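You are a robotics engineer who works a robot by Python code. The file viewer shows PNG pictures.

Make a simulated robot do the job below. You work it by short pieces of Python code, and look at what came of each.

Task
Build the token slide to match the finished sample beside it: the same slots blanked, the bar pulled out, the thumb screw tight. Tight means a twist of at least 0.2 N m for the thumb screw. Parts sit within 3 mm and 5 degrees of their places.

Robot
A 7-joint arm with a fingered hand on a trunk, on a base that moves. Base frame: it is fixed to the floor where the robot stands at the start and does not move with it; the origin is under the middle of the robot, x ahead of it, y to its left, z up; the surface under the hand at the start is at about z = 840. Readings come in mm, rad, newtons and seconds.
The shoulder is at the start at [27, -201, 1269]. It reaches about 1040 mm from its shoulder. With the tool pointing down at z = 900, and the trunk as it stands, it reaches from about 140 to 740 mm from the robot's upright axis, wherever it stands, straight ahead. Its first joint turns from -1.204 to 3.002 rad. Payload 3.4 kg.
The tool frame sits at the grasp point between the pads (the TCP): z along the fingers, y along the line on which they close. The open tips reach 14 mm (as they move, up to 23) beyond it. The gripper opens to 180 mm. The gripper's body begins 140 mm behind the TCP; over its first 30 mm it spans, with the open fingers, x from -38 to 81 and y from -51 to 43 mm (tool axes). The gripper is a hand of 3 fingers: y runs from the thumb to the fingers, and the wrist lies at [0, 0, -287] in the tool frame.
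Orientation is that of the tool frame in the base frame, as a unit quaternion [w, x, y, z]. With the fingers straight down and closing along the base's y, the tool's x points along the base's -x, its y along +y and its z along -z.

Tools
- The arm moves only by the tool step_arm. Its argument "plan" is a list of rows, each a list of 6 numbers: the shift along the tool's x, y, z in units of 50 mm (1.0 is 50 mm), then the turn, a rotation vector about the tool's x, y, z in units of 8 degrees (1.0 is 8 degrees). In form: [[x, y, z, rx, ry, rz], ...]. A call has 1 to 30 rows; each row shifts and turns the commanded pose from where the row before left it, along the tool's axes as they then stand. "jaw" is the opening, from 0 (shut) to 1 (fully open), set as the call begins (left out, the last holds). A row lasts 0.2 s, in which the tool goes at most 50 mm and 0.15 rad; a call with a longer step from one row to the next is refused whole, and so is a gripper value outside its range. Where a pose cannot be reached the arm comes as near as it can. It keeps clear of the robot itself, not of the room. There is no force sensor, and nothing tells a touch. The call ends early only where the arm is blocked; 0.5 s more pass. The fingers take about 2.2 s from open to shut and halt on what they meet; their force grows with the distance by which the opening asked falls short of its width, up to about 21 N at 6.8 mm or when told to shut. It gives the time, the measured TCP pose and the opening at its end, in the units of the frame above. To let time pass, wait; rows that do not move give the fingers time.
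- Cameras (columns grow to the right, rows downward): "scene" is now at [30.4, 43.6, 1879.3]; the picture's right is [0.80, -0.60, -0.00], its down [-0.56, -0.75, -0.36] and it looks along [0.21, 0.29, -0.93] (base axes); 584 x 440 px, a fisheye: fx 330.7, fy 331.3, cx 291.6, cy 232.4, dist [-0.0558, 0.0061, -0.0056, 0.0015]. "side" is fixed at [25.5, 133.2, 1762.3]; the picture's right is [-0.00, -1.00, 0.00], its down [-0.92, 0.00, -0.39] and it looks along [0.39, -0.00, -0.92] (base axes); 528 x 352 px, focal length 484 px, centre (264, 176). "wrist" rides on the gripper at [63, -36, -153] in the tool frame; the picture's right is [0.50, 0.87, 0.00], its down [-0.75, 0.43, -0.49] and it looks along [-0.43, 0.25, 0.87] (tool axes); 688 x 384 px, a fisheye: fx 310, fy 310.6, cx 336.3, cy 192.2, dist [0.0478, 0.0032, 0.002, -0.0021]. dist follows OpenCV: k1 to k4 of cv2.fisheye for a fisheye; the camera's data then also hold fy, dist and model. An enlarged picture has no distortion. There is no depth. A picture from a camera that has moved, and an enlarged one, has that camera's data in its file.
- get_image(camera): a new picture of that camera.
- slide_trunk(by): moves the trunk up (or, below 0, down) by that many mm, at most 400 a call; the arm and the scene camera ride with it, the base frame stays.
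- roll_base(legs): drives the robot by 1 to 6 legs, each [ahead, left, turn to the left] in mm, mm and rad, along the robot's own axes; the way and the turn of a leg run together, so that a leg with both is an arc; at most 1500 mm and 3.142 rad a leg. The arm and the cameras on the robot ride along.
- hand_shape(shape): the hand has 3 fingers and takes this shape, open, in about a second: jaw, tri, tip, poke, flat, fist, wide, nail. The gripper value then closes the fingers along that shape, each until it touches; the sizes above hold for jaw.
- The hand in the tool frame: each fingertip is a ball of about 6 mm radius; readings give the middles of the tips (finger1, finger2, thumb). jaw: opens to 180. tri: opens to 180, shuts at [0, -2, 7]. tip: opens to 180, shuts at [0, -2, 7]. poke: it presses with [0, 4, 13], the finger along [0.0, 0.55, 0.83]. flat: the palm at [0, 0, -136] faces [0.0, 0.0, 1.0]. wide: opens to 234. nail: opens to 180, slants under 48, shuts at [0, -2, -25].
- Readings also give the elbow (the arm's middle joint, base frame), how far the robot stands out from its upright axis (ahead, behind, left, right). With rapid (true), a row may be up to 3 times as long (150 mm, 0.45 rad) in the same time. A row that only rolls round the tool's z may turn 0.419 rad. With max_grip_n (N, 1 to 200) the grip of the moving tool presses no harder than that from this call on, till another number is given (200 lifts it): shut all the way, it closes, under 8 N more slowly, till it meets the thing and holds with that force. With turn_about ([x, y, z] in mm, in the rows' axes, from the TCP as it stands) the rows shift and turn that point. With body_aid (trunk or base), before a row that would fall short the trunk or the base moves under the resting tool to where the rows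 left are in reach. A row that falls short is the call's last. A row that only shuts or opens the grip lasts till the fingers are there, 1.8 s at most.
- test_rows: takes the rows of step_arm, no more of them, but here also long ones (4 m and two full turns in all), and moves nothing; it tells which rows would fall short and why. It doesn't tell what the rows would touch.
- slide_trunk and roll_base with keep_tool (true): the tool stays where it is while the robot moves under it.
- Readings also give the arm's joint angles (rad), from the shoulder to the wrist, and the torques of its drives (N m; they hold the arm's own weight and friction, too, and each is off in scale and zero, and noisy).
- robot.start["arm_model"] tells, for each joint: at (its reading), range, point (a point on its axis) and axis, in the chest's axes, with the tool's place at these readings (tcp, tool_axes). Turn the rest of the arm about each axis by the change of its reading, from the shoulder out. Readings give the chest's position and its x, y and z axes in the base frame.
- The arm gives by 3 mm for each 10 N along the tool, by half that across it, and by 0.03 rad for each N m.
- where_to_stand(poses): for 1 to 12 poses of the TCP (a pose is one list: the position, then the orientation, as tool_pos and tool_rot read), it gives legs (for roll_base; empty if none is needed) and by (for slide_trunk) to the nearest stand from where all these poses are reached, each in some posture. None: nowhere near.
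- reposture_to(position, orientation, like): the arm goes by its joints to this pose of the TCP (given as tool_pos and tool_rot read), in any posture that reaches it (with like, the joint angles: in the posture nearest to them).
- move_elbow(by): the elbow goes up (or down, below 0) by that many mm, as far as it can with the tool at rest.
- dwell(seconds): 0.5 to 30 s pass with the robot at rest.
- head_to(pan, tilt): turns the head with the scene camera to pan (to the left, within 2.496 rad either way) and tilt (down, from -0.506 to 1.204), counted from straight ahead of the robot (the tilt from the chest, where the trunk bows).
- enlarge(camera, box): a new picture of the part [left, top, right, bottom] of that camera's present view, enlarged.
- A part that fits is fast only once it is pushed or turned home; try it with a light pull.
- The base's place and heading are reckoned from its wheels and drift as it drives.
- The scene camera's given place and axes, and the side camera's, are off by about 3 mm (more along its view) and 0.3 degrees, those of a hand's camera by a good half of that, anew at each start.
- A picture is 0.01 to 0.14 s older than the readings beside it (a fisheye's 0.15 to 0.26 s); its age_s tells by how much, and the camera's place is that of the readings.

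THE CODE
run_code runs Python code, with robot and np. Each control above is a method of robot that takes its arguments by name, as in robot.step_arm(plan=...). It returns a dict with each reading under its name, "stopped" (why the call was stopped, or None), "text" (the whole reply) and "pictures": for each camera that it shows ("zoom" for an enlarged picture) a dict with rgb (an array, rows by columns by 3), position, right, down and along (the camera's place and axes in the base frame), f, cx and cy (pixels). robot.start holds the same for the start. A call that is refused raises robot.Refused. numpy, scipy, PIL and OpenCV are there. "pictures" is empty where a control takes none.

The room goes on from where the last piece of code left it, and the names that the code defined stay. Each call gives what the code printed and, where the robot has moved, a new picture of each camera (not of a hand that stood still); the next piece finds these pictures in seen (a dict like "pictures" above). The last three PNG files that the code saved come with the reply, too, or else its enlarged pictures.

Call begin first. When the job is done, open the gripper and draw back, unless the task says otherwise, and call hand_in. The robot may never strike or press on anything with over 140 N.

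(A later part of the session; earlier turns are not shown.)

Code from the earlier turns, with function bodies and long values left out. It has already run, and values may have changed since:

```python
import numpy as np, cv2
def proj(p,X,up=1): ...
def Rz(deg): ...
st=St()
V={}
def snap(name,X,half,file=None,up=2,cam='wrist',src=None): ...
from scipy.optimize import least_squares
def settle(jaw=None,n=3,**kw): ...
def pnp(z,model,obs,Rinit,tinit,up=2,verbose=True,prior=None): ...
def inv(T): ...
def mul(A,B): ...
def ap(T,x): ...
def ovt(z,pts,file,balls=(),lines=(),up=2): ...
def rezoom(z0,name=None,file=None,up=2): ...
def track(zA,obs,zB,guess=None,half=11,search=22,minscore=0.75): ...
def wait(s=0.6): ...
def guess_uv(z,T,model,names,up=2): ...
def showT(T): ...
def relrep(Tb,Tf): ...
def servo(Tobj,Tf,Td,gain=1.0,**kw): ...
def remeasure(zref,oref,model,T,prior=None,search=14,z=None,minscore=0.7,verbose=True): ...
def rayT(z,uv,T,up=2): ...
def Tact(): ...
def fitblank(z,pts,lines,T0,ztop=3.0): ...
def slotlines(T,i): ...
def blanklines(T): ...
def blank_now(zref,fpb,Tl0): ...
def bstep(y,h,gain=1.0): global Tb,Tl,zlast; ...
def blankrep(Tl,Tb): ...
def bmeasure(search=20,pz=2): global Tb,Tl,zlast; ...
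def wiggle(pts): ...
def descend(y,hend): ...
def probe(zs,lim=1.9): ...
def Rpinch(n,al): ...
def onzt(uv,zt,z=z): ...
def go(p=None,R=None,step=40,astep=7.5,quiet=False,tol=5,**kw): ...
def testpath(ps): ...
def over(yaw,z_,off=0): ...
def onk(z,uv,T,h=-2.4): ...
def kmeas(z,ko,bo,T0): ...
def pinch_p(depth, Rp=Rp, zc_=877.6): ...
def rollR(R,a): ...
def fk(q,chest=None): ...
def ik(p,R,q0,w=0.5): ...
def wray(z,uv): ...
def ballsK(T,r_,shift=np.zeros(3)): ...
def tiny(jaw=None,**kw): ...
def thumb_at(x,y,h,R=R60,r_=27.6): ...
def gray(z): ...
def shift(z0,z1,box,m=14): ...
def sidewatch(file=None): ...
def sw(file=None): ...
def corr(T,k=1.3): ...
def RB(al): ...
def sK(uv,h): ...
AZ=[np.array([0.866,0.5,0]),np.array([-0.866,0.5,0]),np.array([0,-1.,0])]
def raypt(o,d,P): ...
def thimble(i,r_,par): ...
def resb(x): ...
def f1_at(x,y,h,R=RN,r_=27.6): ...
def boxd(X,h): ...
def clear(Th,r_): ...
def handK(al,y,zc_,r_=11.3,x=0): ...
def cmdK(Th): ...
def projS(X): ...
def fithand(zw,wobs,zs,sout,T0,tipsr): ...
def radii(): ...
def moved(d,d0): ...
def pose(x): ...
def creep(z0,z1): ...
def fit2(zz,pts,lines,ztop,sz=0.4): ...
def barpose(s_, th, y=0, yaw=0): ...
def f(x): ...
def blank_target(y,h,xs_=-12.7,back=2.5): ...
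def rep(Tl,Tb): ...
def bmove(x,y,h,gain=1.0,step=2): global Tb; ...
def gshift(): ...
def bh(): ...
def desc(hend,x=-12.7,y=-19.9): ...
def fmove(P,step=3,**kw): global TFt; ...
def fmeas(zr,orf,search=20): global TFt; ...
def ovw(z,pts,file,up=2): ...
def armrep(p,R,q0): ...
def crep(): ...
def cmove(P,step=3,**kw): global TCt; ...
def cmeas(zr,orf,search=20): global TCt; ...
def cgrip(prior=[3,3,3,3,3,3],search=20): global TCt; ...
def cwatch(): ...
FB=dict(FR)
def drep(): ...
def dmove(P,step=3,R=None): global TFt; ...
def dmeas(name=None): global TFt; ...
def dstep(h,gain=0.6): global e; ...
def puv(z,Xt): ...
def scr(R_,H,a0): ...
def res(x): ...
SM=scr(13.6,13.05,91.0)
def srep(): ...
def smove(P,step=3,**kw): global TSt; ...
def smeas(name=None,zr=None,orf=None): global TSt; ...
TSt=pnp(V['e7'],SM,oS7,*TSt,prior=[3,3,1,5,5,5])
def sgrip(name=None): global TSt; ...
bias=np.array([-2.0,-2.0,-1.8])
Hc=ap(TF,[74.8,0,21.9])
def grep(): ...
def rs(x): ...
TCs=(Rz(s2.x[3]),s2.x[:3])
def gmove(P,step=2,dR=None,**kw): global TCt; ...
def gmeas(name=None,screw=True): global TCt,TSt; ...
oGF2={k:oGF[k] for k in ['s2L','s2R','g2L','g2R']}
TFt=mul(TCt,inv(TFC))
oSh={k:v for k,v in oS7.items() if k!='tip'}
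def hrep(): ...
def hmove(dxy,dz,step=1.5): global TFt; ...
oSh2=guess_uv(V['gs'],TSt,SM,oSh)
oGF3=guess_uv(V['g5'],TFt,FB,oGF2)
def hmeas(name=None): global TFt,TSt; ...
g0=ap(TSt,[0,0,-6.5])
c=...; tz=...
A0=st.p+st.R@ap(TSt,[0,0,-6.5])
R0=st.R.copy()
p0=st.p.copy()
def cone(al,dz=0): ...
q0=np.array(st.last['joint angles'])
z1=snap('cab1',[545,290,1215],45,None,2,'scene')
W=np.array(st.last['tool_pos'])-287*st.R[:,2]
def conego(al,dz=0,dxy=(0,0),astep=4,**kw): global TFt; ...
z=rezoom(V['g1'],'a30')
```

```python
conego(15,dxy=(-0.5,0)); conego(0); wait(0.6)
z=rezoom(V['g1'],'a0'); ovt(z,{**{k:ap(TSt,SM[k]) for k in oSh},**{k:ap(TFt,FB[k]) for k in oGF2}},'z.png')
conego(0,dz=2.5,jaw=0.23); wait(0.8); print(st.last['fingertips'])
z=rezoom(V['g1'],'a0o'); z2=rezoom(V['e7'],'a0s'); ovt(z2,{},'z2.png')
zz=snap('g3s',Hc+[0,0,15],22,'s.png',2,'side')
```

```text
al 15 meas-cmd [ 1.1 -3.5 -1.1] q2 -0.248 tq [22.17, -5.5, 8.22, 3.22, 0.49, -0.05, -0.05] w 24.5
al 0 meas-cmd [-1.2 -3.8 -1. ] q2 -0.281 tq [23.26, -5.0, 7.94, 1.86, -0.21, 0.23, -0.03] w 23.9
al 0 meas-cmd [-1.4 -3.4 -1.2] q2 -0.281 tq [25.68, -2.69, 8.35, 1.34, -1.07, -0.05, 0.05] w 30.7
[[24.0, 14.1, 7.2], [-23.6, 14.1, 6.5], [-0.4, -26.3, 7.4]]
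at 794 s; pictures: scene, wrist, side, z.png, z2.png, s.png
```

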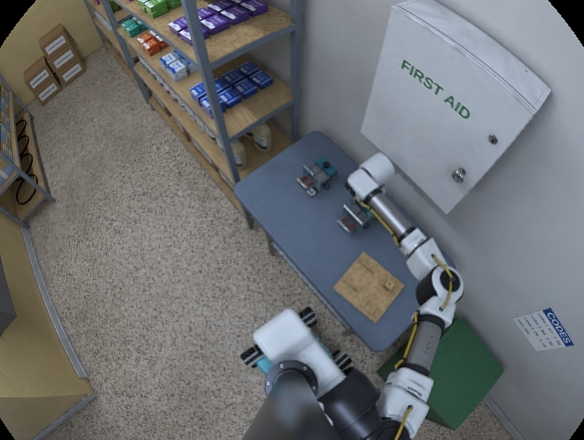

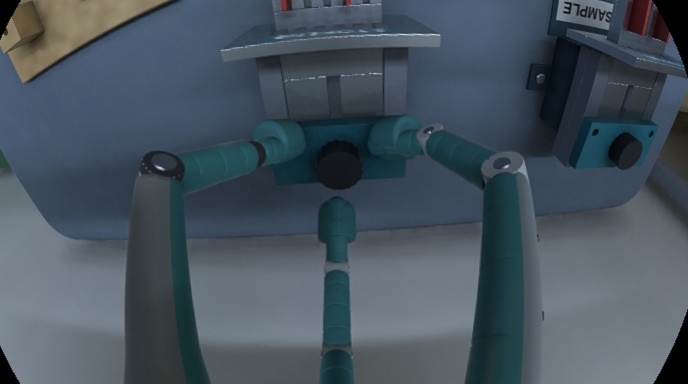

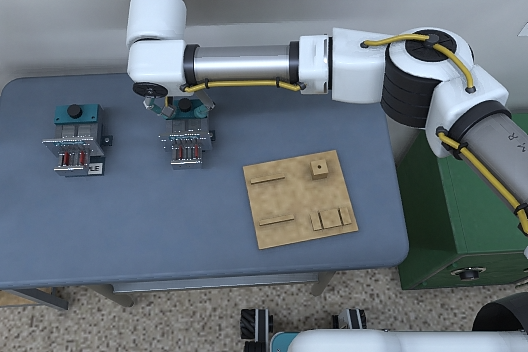

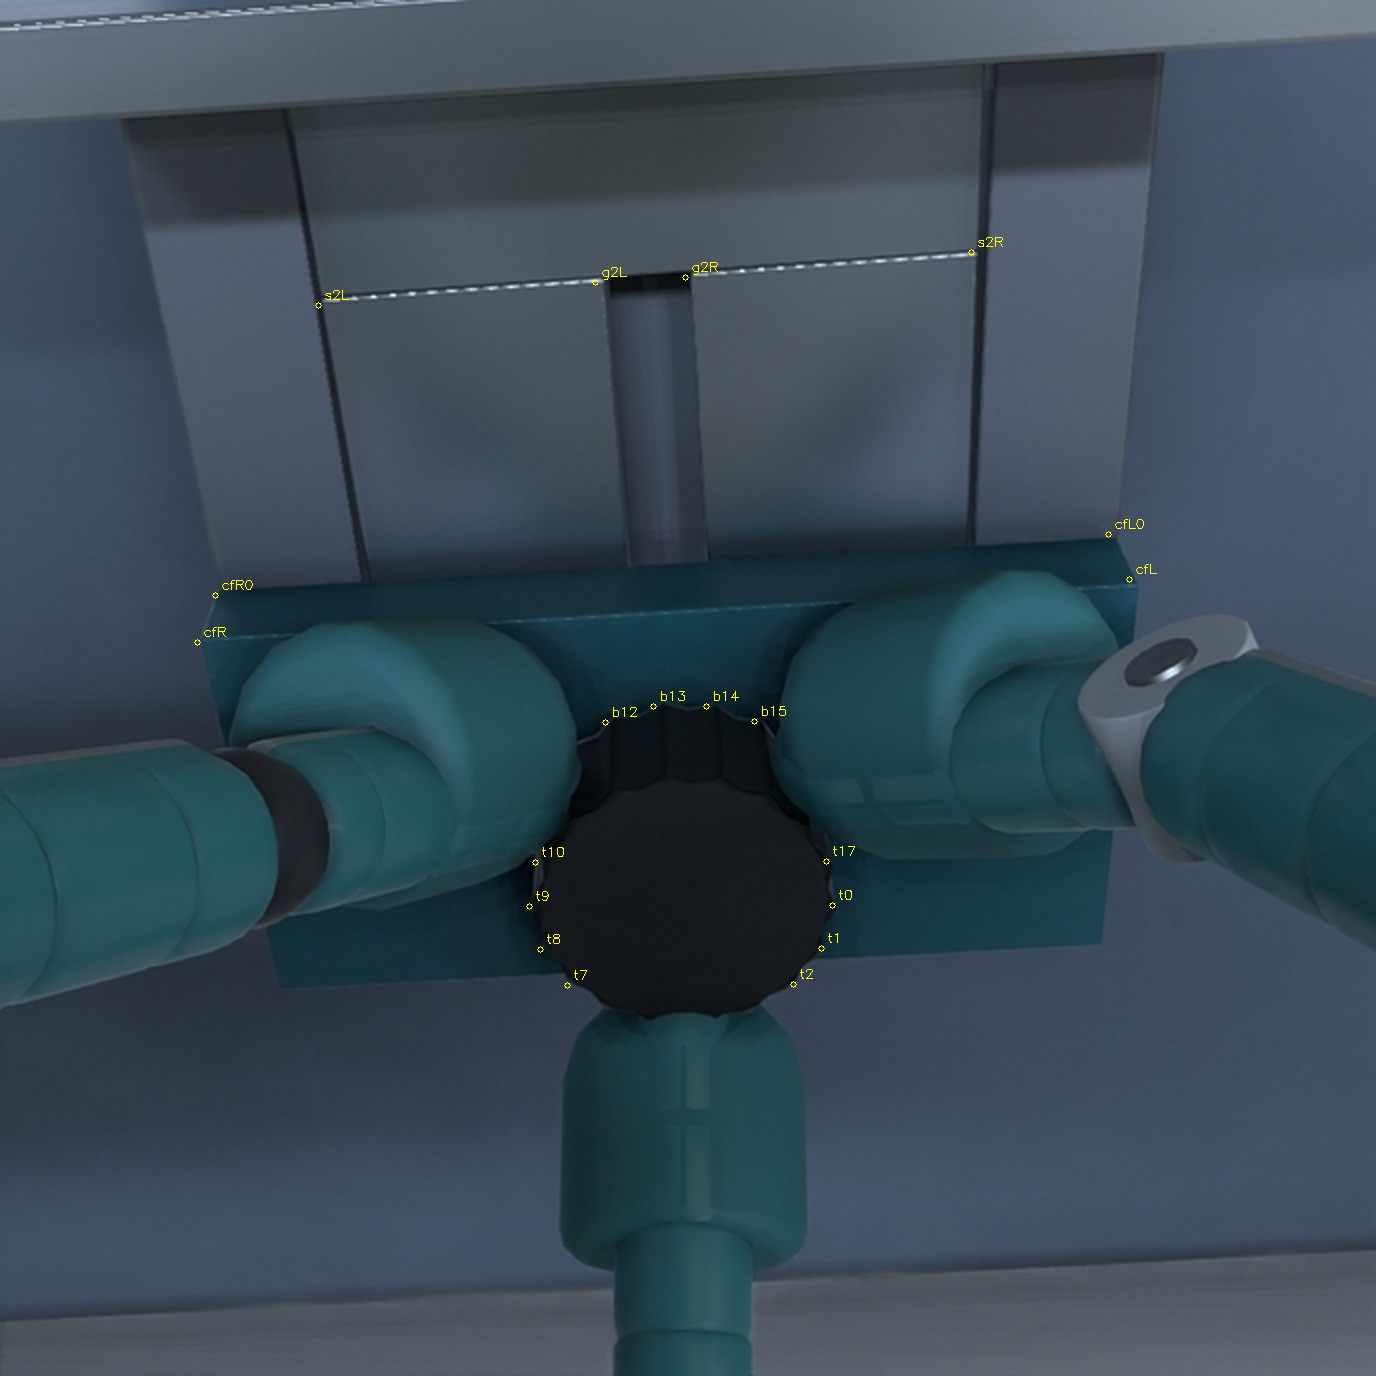

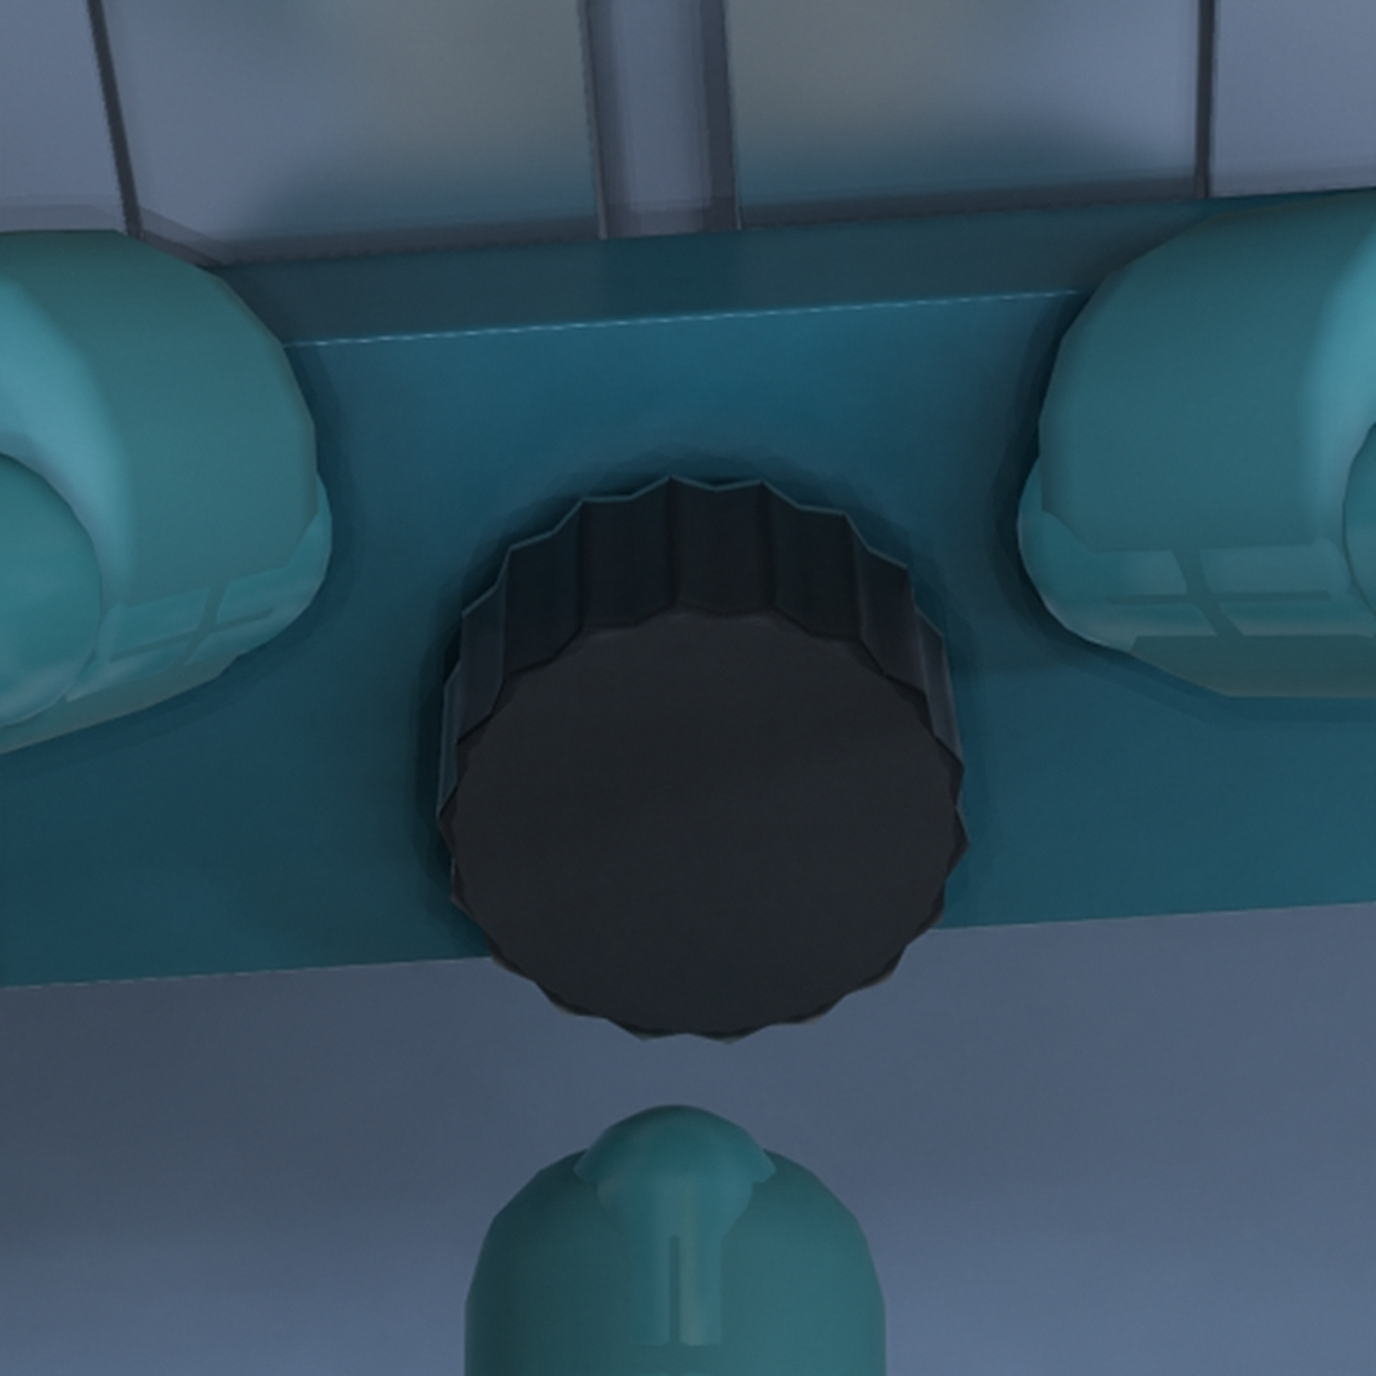

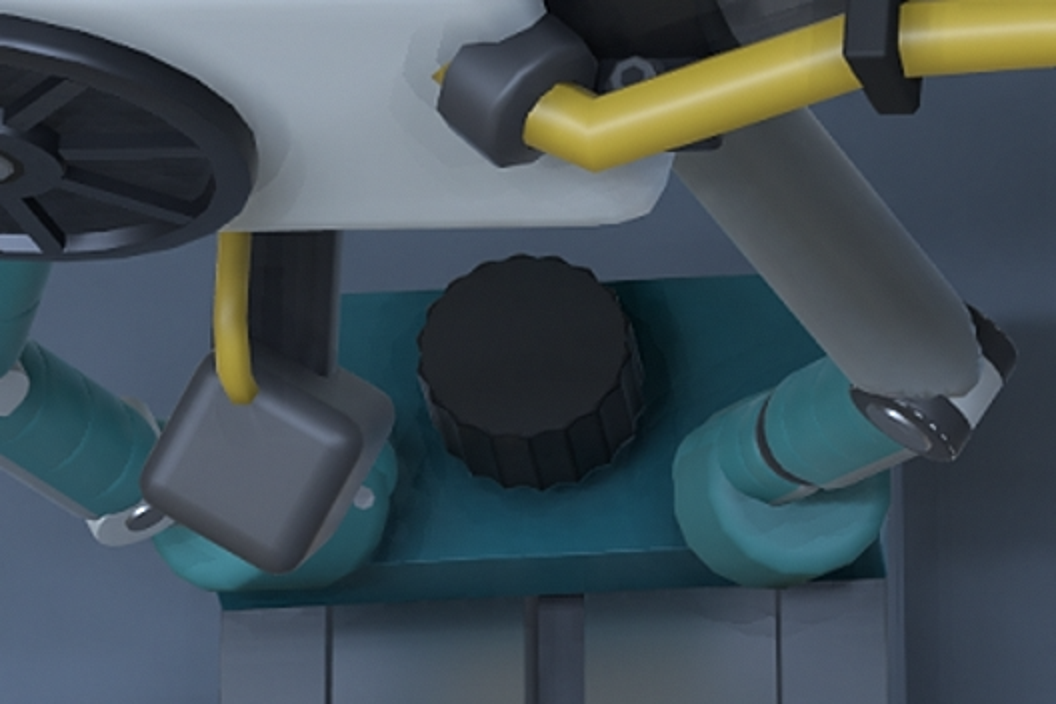

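```python
oA={'t0':(970,844),'t1':(944,917),'t2':(893,980),'t3':(817,1022),'t4':(731,1043),'t5':(642,1040),'t6':(560,1013),'t7':(493,966),'t8':(452,901),'t9':(438,824),'t17':(964,769),'b9':(445,686),'b10':(463,615),'b11':(510,549),'b12':(583,501),'b13':(670,476),'b14':(764,481),'b15':(848,514),'b16':(908,569),'b17':(944,640)}
oBar={k:oGF3[k] for k in ['s2L','s2R','g2L','g2R']}
TFt,z_,o_=remeasure(V['g5r'],oBar,FB,TFt,prior=[2,2,1,.1,.1,.3],search=22,z=V['a0o'])
TSt=pnp(V['a0s'],SM,oA,*TSt,prior=[3,3,3,3,3,8]); hrep()
T=mul(inv(TFt),TSt); print('head top',T[1], 'grip centre in frame',ap(inv(TFt),[0,0,7]))
zs=V['g3s']
def side_h(uv,zs):  # head-top centre pixel -> height above the cover, assuming it is on the hole's axis
    f_=lambda x:np.array(proj(zs,ap(TCs,[0.4,0.4,x[0]]),2))-uv
    s_=least_squares(f_,[15.]); return s_.x[0].round(2),f_(s_.x).round(1)
print(side_h(np.array([524.5,346]),zs))
```

```text
tracked 4 kept 4 of 4 pnp rms 0.34 worst g2R 0.6 delta [ 0.15  0.8  -0.37  0.    0.   -0.01]
pnp rms 1.35 worst b9 3.9 delta [0.72 0.41 1.31 1.92 0.27 3.66]
head centre off axis [-0.18 -0.19] tip z -0.11 lean [0.3 0.2] in grip [0.73 1.68 9.14]
head top [75.35 -0.17 39.89] grip centre in frame [74.66 -2.   35.43]
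(np.float64(16.9), array([-0.1,  0. ]))
at 794 s; pictures: none, as the robot has not moved
```

```python
R0=st.R.copy(); pm0=st.p+np.array([-1.3,-3.5,-1.1])+[0.4,0.7,0]     # wanted measured TCP at al=0
Am=pm0+R0@np.array([0.2,1.15,8.2])
zg0=35.4     # grip-centre height in the frame at pm0
def want(al,dz=0): return Am+Rz(al)@(pm0-Am)+[0,0,dz],Rz(al)@R0
ALS=[33,13,-7,-26]; corr={a:np.array([1.0,3.0,1.1]) for a in ALS}; corr[33]=np.array([-0.5,1.7,1.1])
def cgo(al,dz=0,learn=0,astep=5,show=True,**kw):
    p_,R_=want(al,dz); r=go(p_+corr[al],R_,step=3,astep=astep,quiet=True,tol=8,**kw); er=np.array(r['tool_pos'])-p_
    corr[al]=corr[al]-learn*er
    if show: print(' al',al,'err',er.round(1),'q2',r['joint angles'][1],'tq',r['joint torques'],'w',r['gripper_width'])
    return r
for it in range(2):
    for a in ALS: cgo(a,learn=0.7 if it==0 else 0.5)
print(corr)
cgo(33); wait(0.6); z=rezoom(V['e7'],'a33s','z.png'); z=rezoom(V['g1'],'a33')
```

```text
al 33 err [-0.2 -1.9  0.4] q2 -0.211 tq [25.55, -2.52, 9.16, 1.26, -1.12, 0.12, 0.16] w 40.3
 al 13 err [ 0.4 -0.8 -0.4] q2 -0.251 tq [24.44, -3.18, 8.43, 0.97, -1.11, -0.05, 0.11] w 40.3
 al -7 err [-1.2 -0.5 -1.3] q2 -0.3 tq [24.31, -4.43, 8.43, 0.94, -1.14, -0.07, -0.01] w 40.3
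 al -26 err [ 0.4  0.3 -0.3] q2 -0.361 tq [23.57, -5.01, 7.15, 1.56, -0.96, 0.03, 0.01] w 40.3
 al 33 err [-1.   0.  -0.6] q2 -0.216 tq [25.69, -3.08, 8.89, 0.78, -0.92, 0.16, -0.01] w 40.3
 al 13 err [-0.   0.3 -0.6] q2 -0.253 tq [25.09, -3.87, 8.15, 1.49, -1.17, -0.03, -0.01] w 40.3
 al -7 err [1.6 0.5 0.4] q2 -0.304 tq [23.75, -4.91, 7.91, 1.41, -1.09, 0.01, 0.0] w 40.3
 al -26 err [-0.   0.1 -0.4] q2 -0.356 tq [24.5, -4.82, 7.49, 1.44, -1.01, -0.03, 0.09] w 40.3
{33: array([0.19, 2.99, 1.16]), 13: array([0.73, 3.45, 1.72]), -7: array([1.1 , 3.09, 1.85]), -26: array([0.73, 2.79, 1.55])}
 al 33 err [-0.  -0.6 -0.1] q2 -0.22 tq [25.48, -2.02, 8.1, 1.25, -1.12, 0.12, -0.02] w 40.3
at 810 s; pictures: scene, wrist, side, z.png
```

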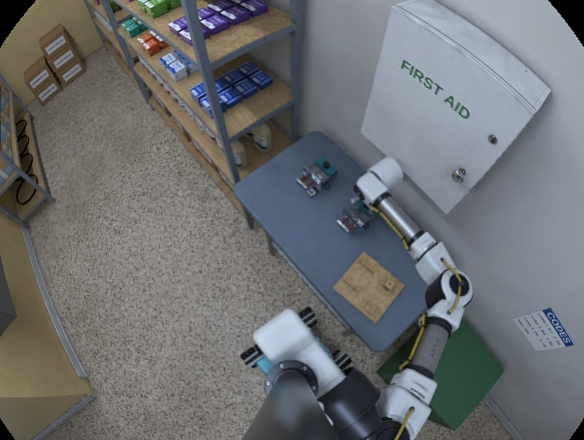

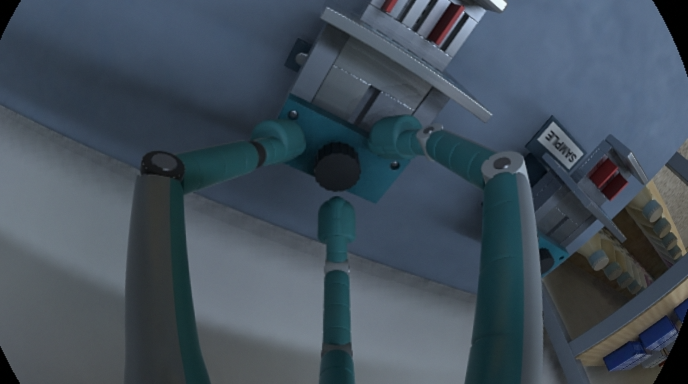

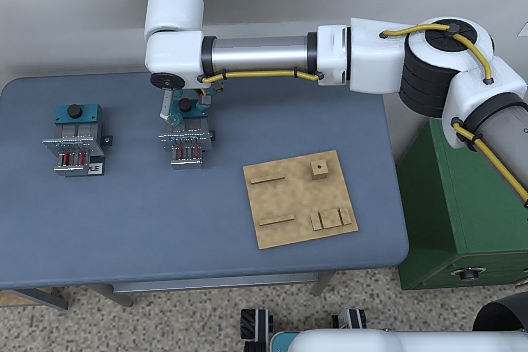

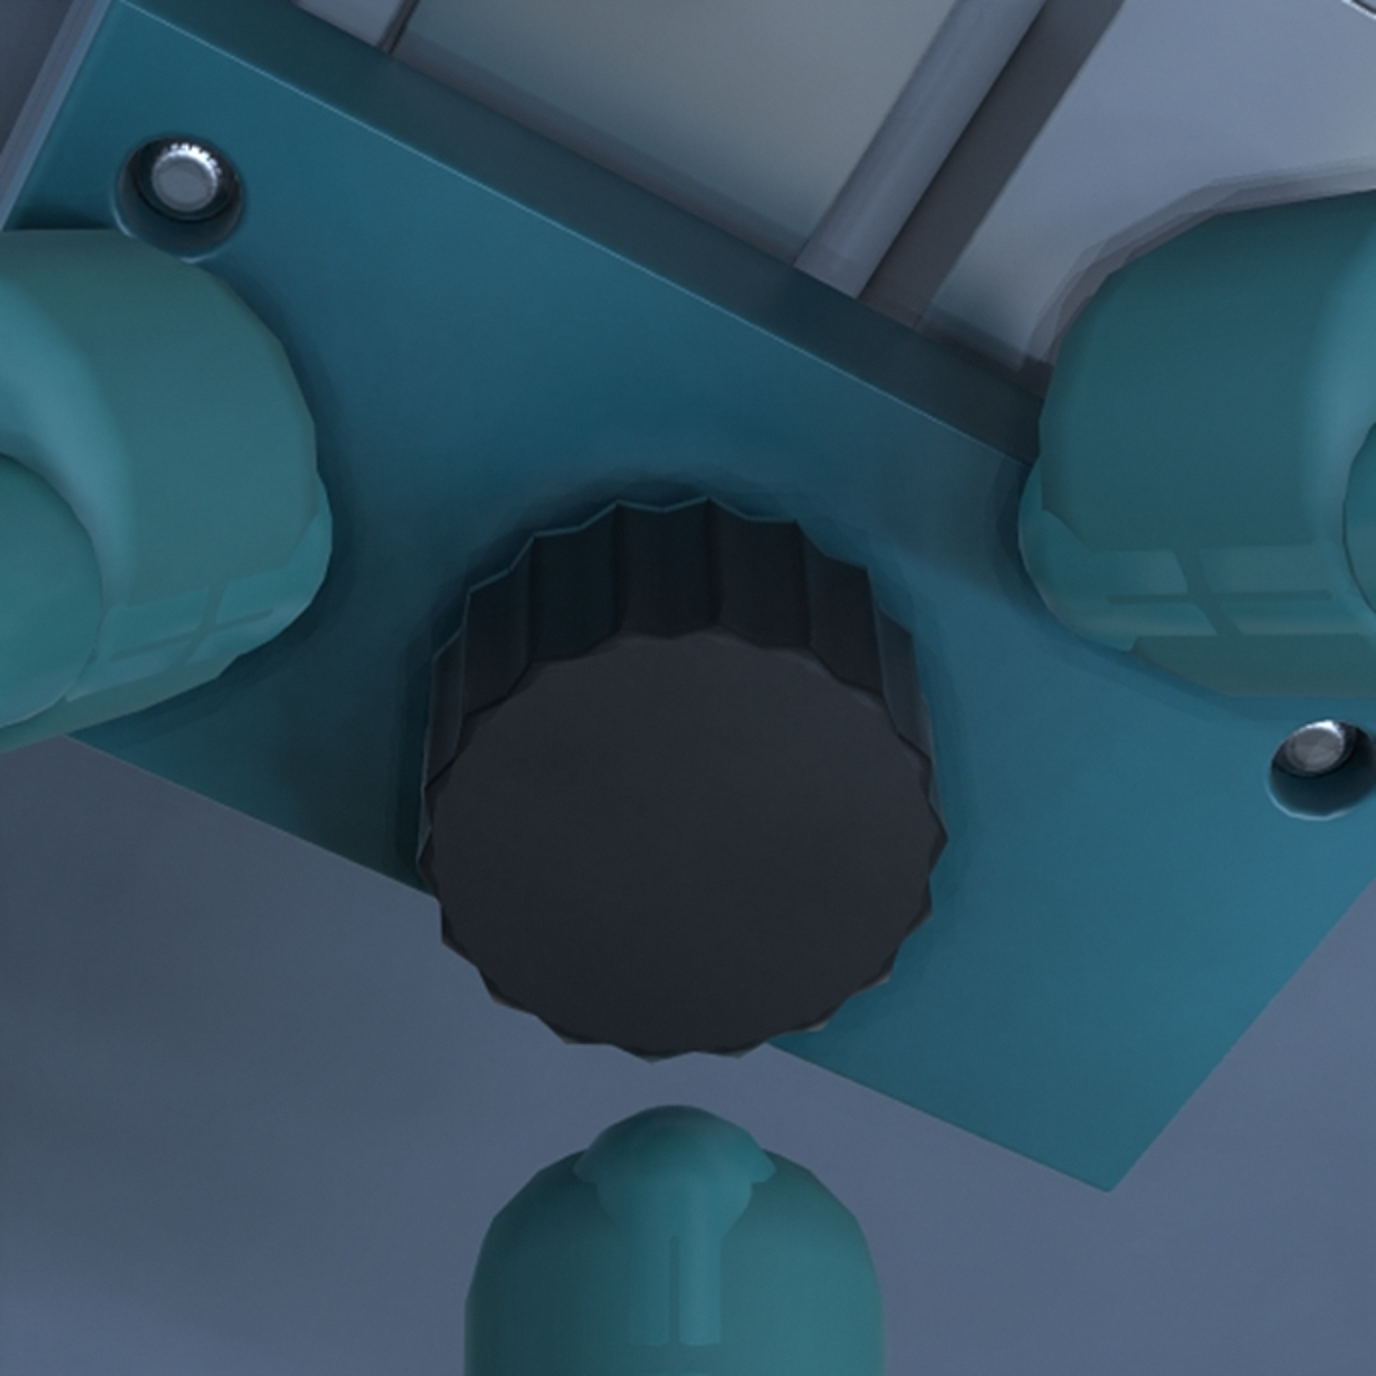

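```python
def stroke(dz=0,press=0.6,F=10,pic=None,show=True,jo=0.22):
    if abs(st.p[2]-(want(33,dz)[0]+corr[33])[2])>0.01 or np.abs(st.R-want(33)[1]).max()>1e-3: cgo(33,dz,show=False)
    settle(jaw=0.0,max_grip_n=F,n=1); tq=[]
    for a in ALS[1:]: r=cgo(a,dz-press,show=show); tq.append(r['joint torques'][6])
    if pic: wait(0.5); rezoom(V['e7'],'end',pic)
    ft=np.array(st.last['fingertips']); tw=np.degrees([np.arctan2(np.cross(AZ[i],ft[i])[2],AZ[i]@ft[i]) for i in range(3)])
    settle(jaw=jo,n=1); cgo(33,dz,astep=8,show=False)
    return tq,tw.round(0)
print(stroke(0,0.8,10,'z.png')); wait(0.6)
z=rezoom(V['e7'],'b1','z2.png')
```

```text
al 13 err [-0.3  0.1  0.3] q2 -0.255 tq [25.61, -3.77, 8.46, 0.87, -1.61, 0.22, 0.01] w 20.6
 al -7 err [-0.8  1.6  0.6] q2 -0.309 tq [25.4, -4.0, 8.49, 0.56, -1.96, 0.51, 0.17] w 20.6
 al -26 err [-1.  -0.6  0.8] q2 -0.358 tq [24.78, -3.6, 7.67, 0.86, -1.54, -0.13, -0.02] w 20.1
([0.01, 0.17, -0.02], array([3., 1., 3.]))
at 820 s; pictures: scene, wrist, side, z.png, z2.png
```

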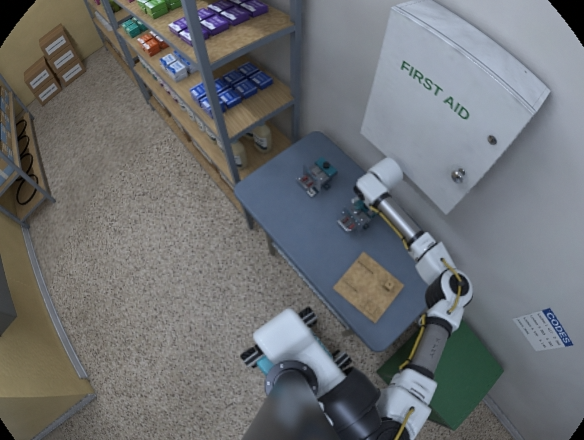

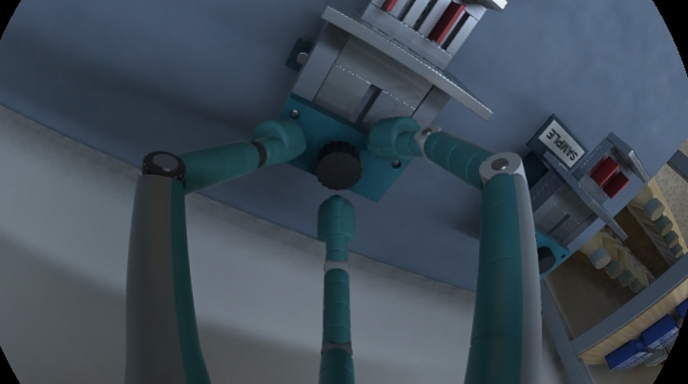

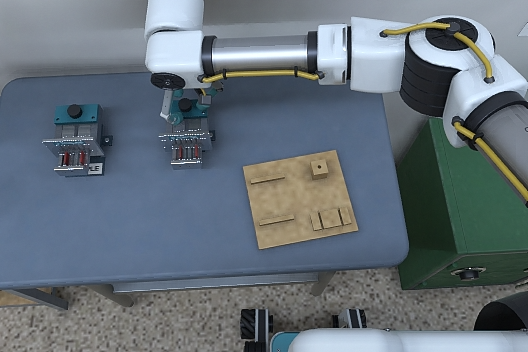

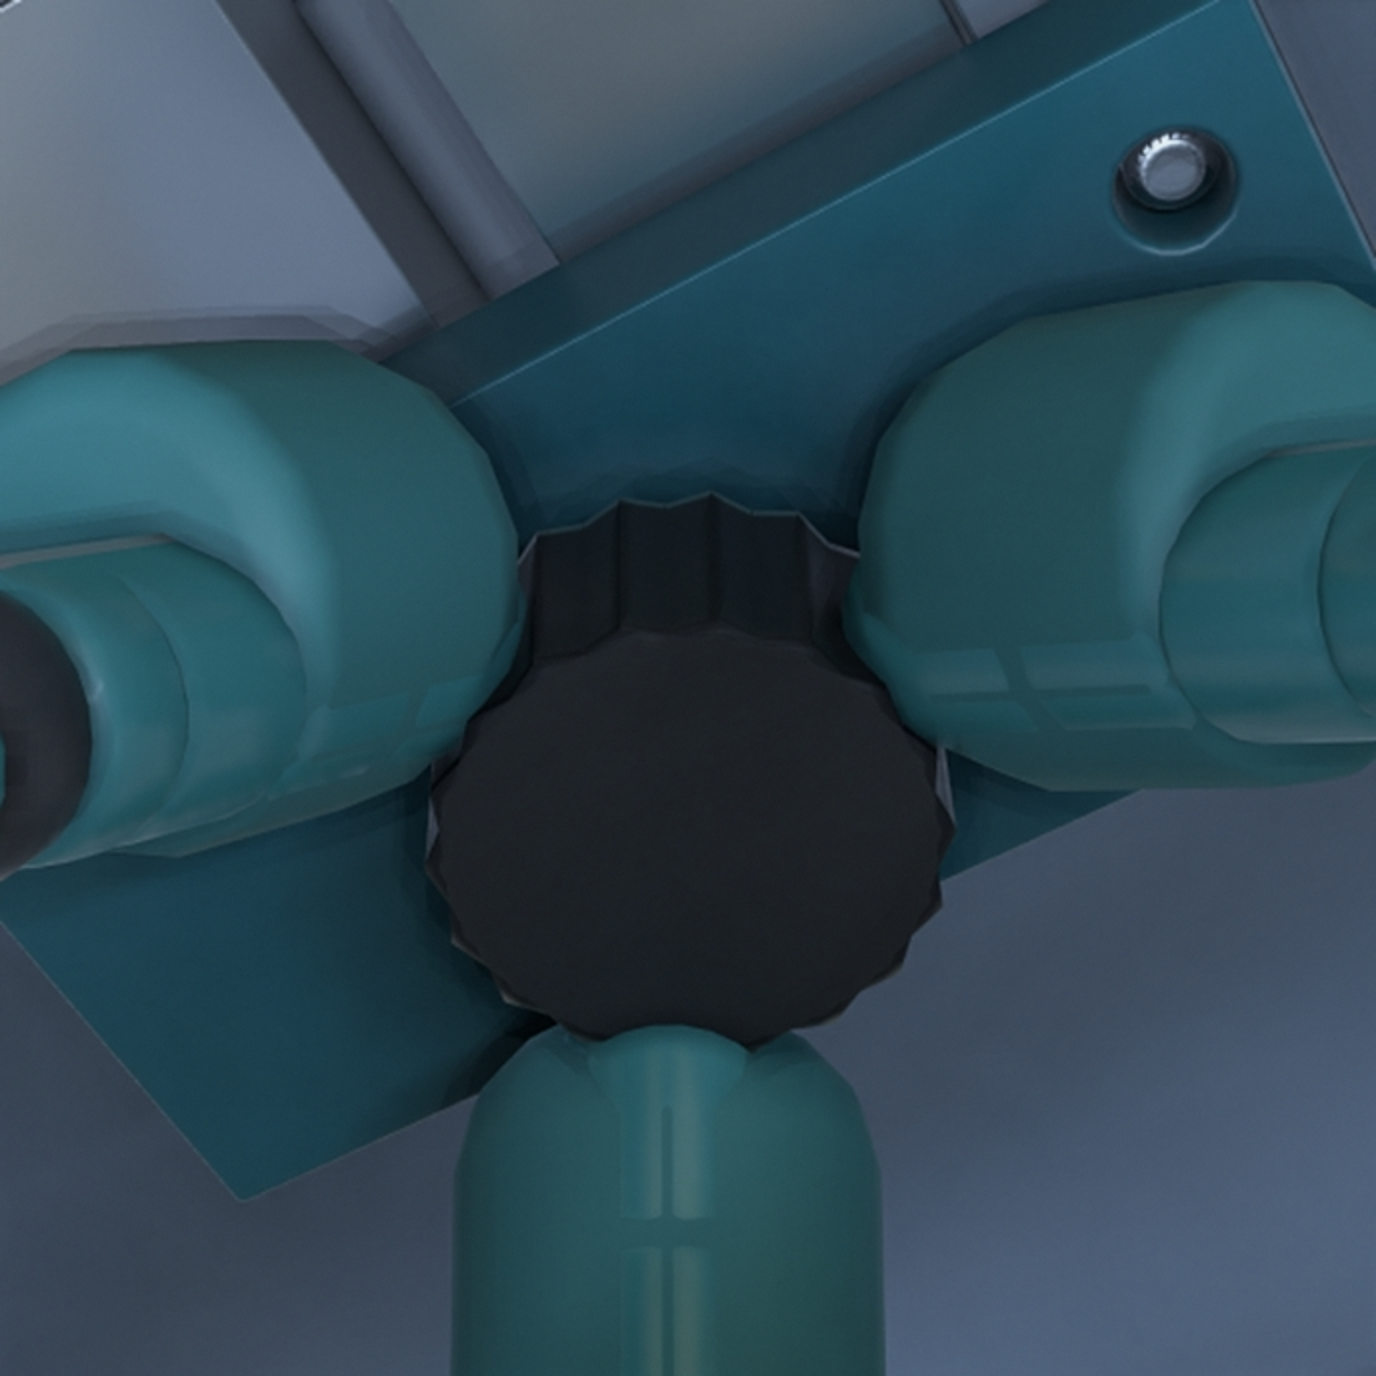

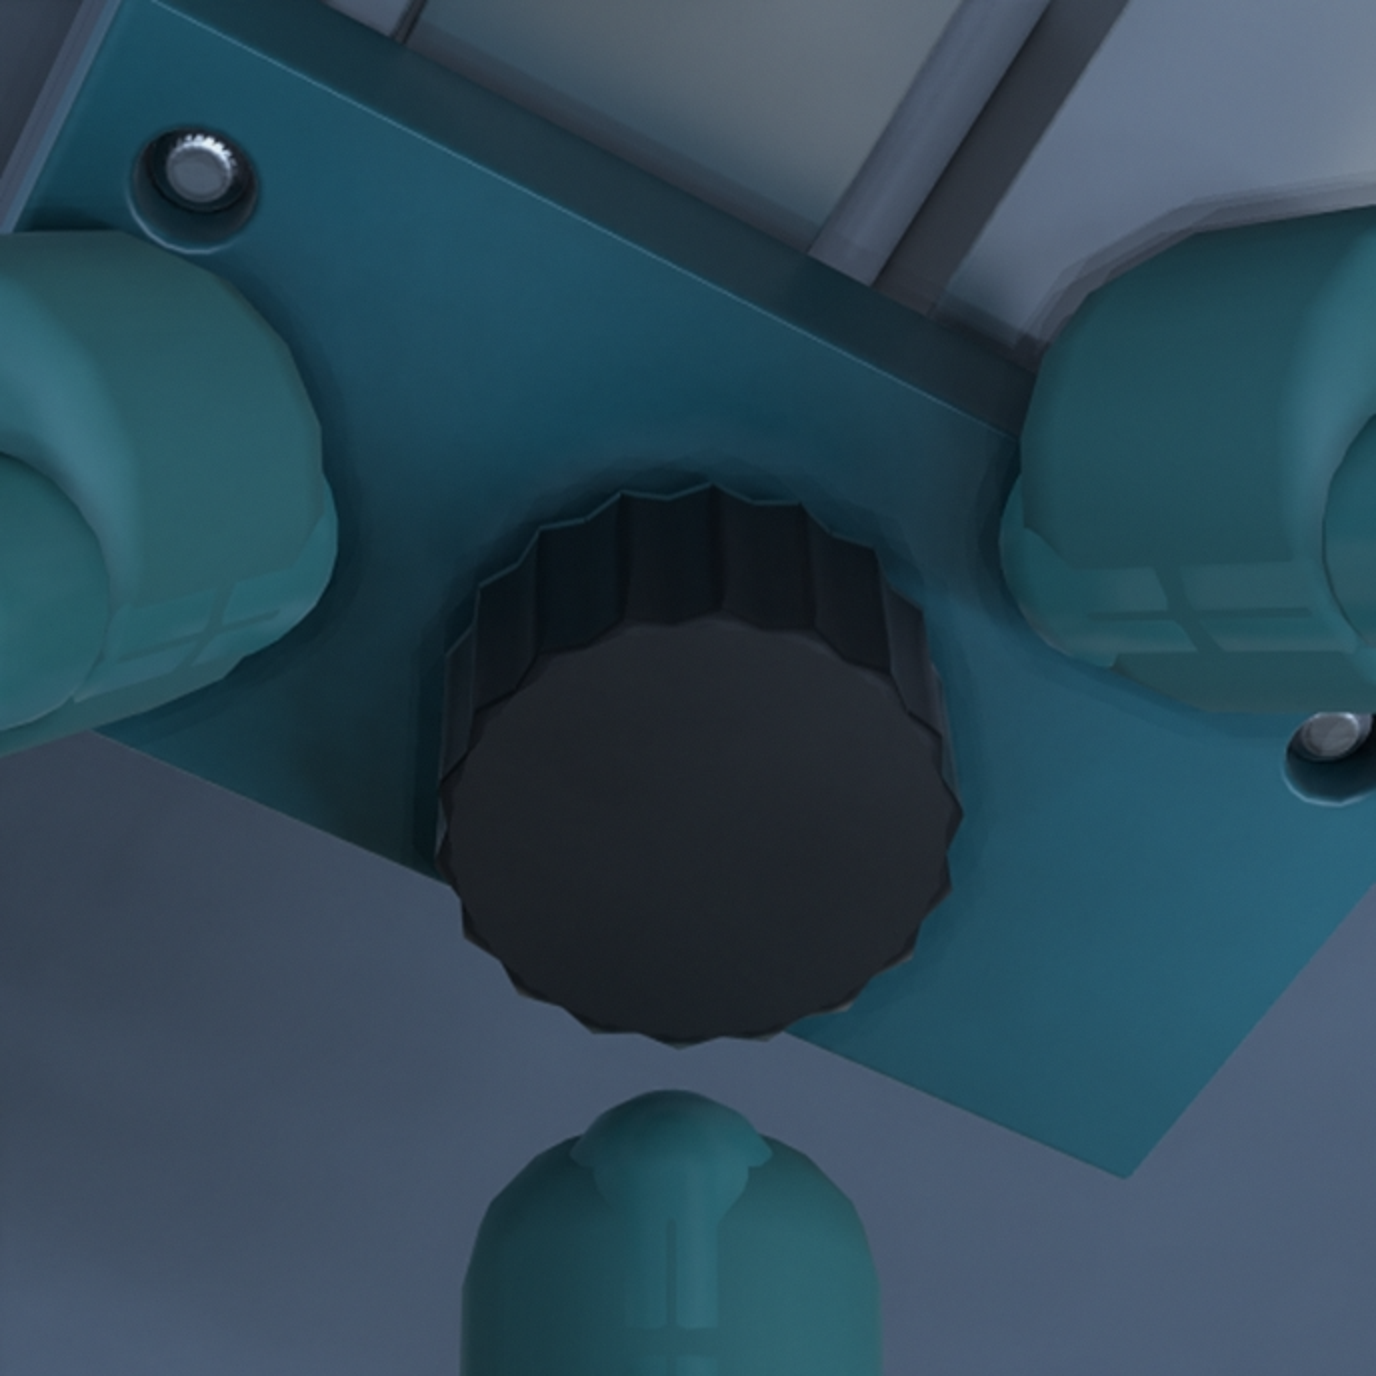

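```python
refp={'pin':(185,180),'cor':(1110,1191)}
def headpx(z):
    t_=track(V['a33s'],refp,z,half=16,search=20,minscore=0.5); sh=np.mean([np.array(t_[k])-refp[k] for k in t_],0)
    im=cv2.GaussianBlur(np.asarray(z['rgb']).astype(np.float32),(0,0),1.0); m=((im[...,2]<58)&(im[...,1]-im[...,0]<14)).astype(np.uint8)
    m=cv2.morphologyEx(m,cv2.MORPH_CLOSE,np.ones((7,7),np.uint8)); n,lab,stt,cen=cv2.connectedComponentsWithStats(m); l=lab[410,345]; ys,xs=np.nonzero(lab==l)
    cx=int(round(xs.mean())); low=np.mean([ys[xs==x].max() for x in range(cx-70,cx+71)])
    return np.round([xs.mean()*2-sh[0],ys.mean()*2-sh[1],low*2-sh[1],len(xs)/100],1),len(t_)
print(headpx(V['a33s']),headpx(V['b1']))
nstroke=1
for i in range(5):
    o=stroke(0,0.8,10,show=False); nstroke+=1; wait(0.5); z=rezoom(V['e7'],'b2'); print(nstroke,o,headpx(z))
ovt(z,{},'z.png'); zz=snap('g4s',Hc+[0,0,15],22,'s.png',2,'side')
```

```text
(array([ 675.7,  784. , 1041.9,  574.3]), 2) (array([ 675.9,  781.3, 1039.5,  577.5]), 2)
2 ([0.04, 0.11, 0.18], array([ 1., -3.,  2.])) (array([ 676.1,  781.2, 1040.2,  579.8]), 2)
3 ([0.17, 0.12, 0.07], array([1., 2., 2.])) (array([ 675.4,  778.5, 1037.5,  579.6]), 2)
4 ([0.1, 0.06, 0.09], array([0., 4., 1.])) (array([ 672.2,  779.8, 1037.1,  561.4]), 2)
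5 ([0.1, 0.17, 0.0], array([1., 1., 1.])) (array([ 675.2,  777.5, 1036.9,  584.5]), 2)
6 ([0.07, 0.07, 0.11], array([ 4.,  1., -1.])) (array([ 676. ,  775.3, 1034.6,  581.2]), 2)
at 867 s; pictures: scene, wrist, side, z.png, s.png
```

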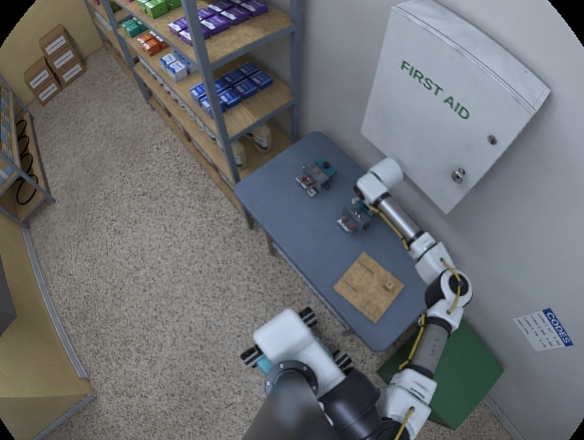

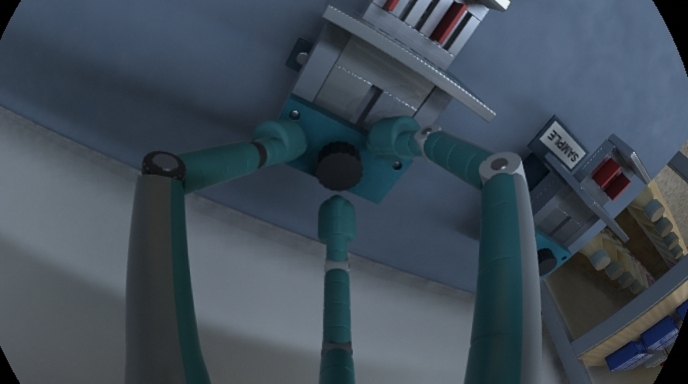

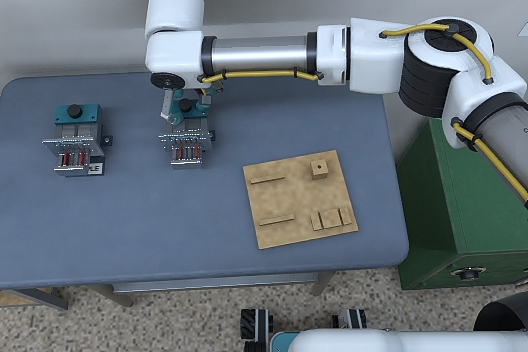

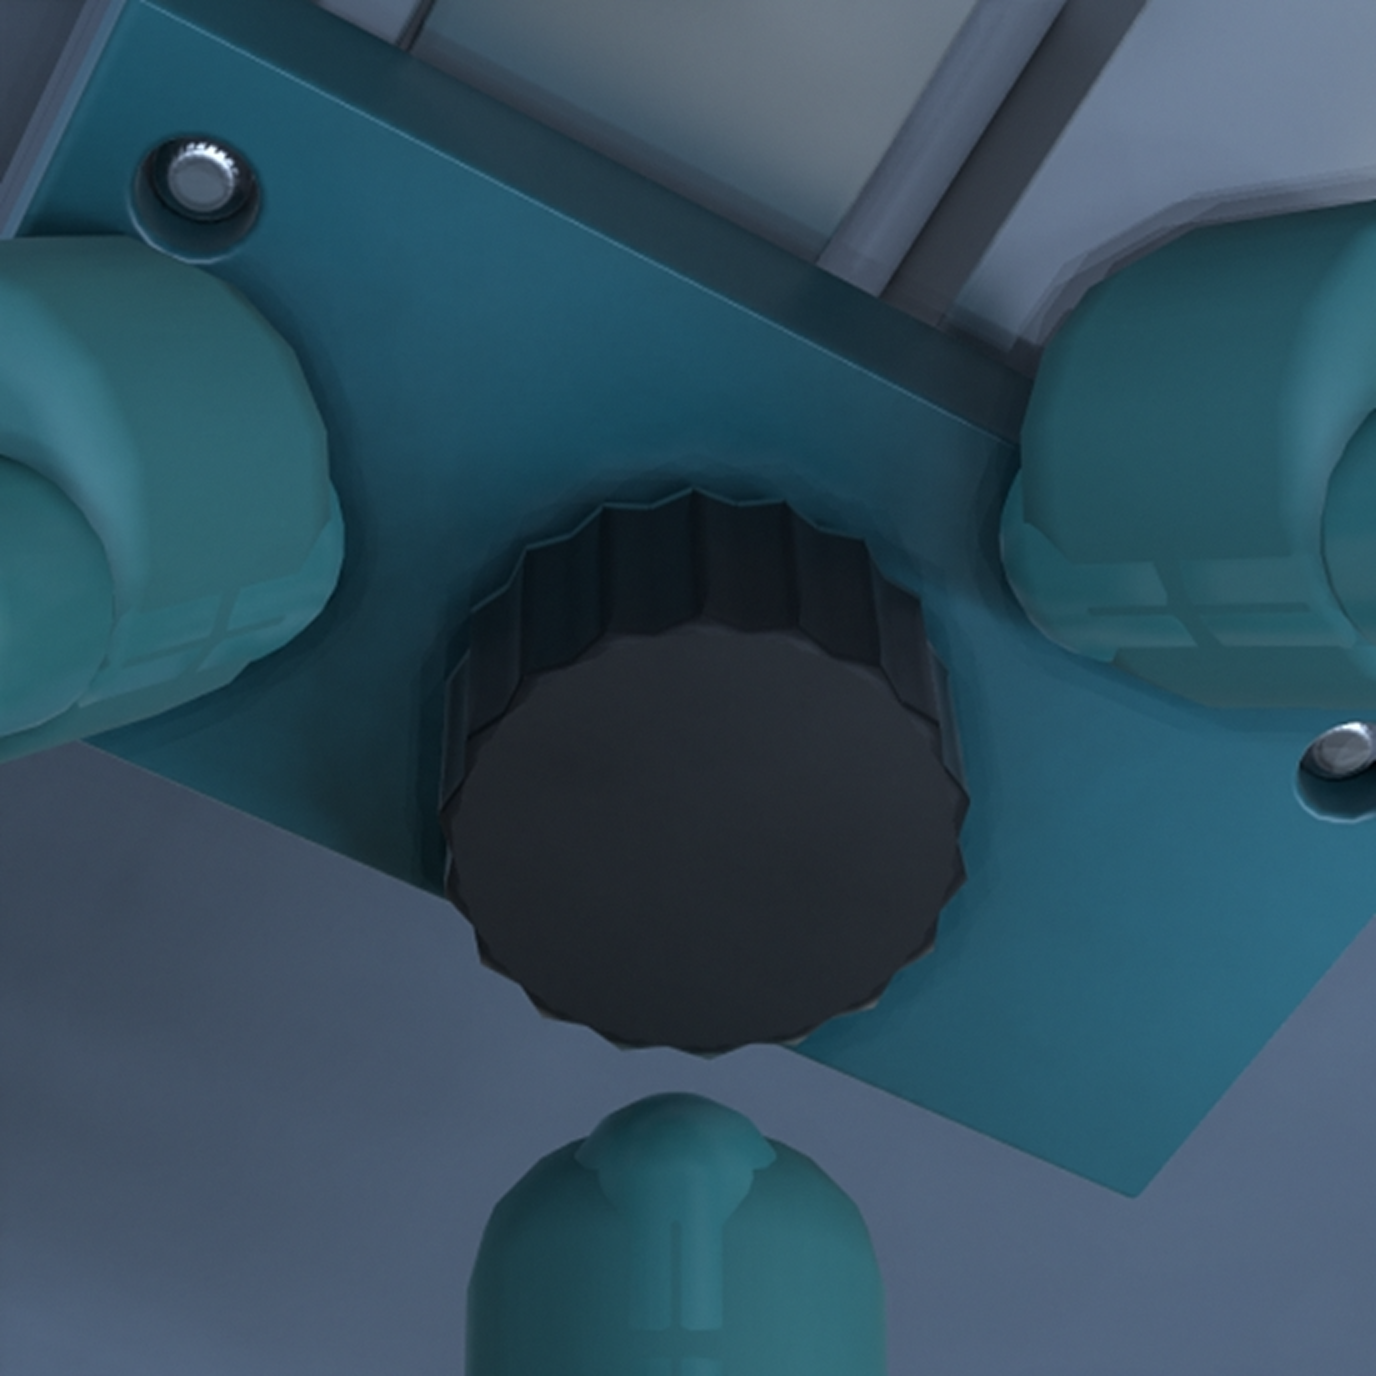

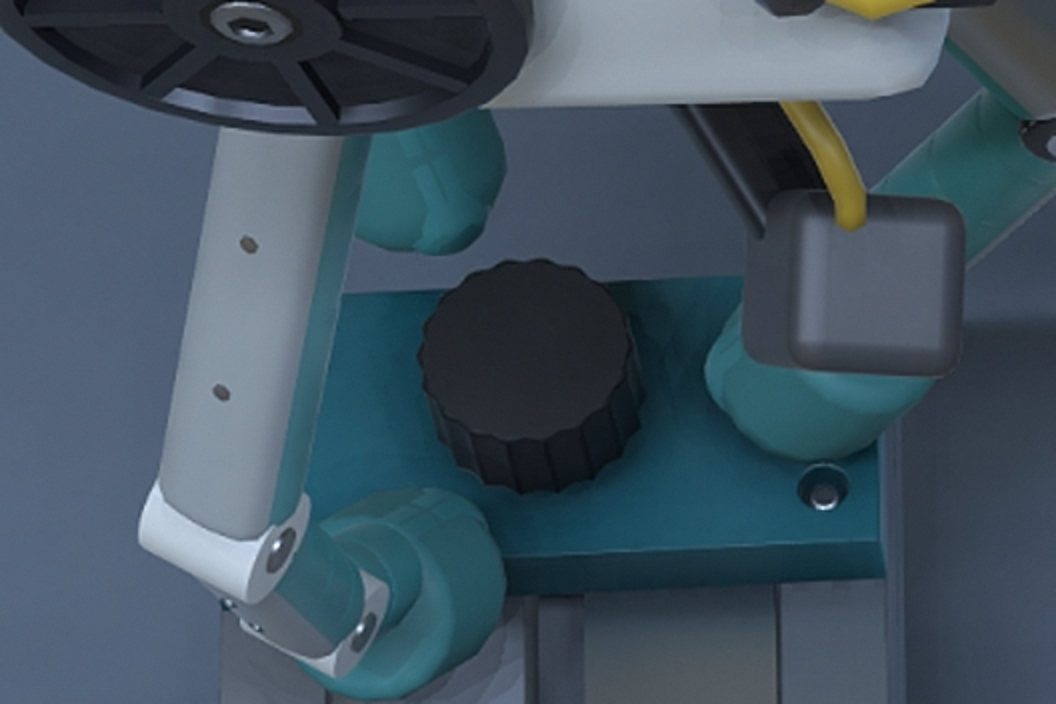

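```python
def run(n,dz=-0.3,press=0.4,F=10):
    global nstroke
    for i in range(n):
        tq,tw=stroke(dz,press,F,show=False,pic='e.png'); nstroke+=1; wait(0.5); z_=rezoom(V['e7'],'b2'); print(nstroke,tq,tw,headpx(z_)[0])
        if tw.mean()>5.5 or tq[-1]>0.27: print('resistance'); break
    ovt(z_,{},'z.png')
run(9)
```

```text
7 [0.07, 0.17, 0.0] [1. 0. 0.] [ 671.3  774.8 1033.4  556.3]
8 [0.04, 0.06, 0.05] [1. 0. 2.] [ 679.   771.1 1031.4  583.1]
9 [0.07, 0.08, 0.09] [-1. -0.  2.] [ 678.4  769.8 1029.7  581.6]
10 [0.19, 0.11, 0.06] [-0. -1.  4.] [ 678.4  767.3 1026.2  578.6]
11 [0.06, 0.03, 0.05] [-1. -1. -5.] [ 675.8  766.2 1025.8  581. ]
12 [0.1, 0.22, 0.09] [-1. -2.  1.] [ 678.2  762.1 1021.8  581.2]
13 [0.02, 0.13, 0.02] [-0.  4.  1.] [ 688.   756.2 1015.1  576.9]
14 [0.16, -0.04, 0.03] [-2.  4.  0.] [ 688.5  755.8 1014.3  575.2]
numpy/_core/fromnumeric.py:3860: RuntimeWarning: Mean of empty slice.
  return _methods._mean(a, axis=axis, dtype=dtype,
numpy/_core/_methods.py:144: RuntimeWarning: invalid value encountered in scalar divide
  ret = ret.dtype.type(ret / rcount)
Traceback (most recent call last):
  File "code203", line 7, in <module>
    run(9)
    ~~~^^^
  File "code203", line 4, in run
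    tq,tw=stroke(dz,press,F,show=False,pic='e.png'); nstroke+=1; wait(0.5); z_=rezoom(V['e7'],'b2'); print(nstroke,tq,tw,headpx(z_)[0])
                                                                                                                         ~~~~~~^^^^
  File "code202", line 7, in headpx
    return np.round([xs.mean()*2-sh[0],ys.mean()*2-sh[1],low*2-sh[1],len(xs)/100],1),len(t_)
                                 ~~^^^
IndexError: invalid index to scalar variable.
at 963 s; pictures: scene, wrist, side, e.png
```

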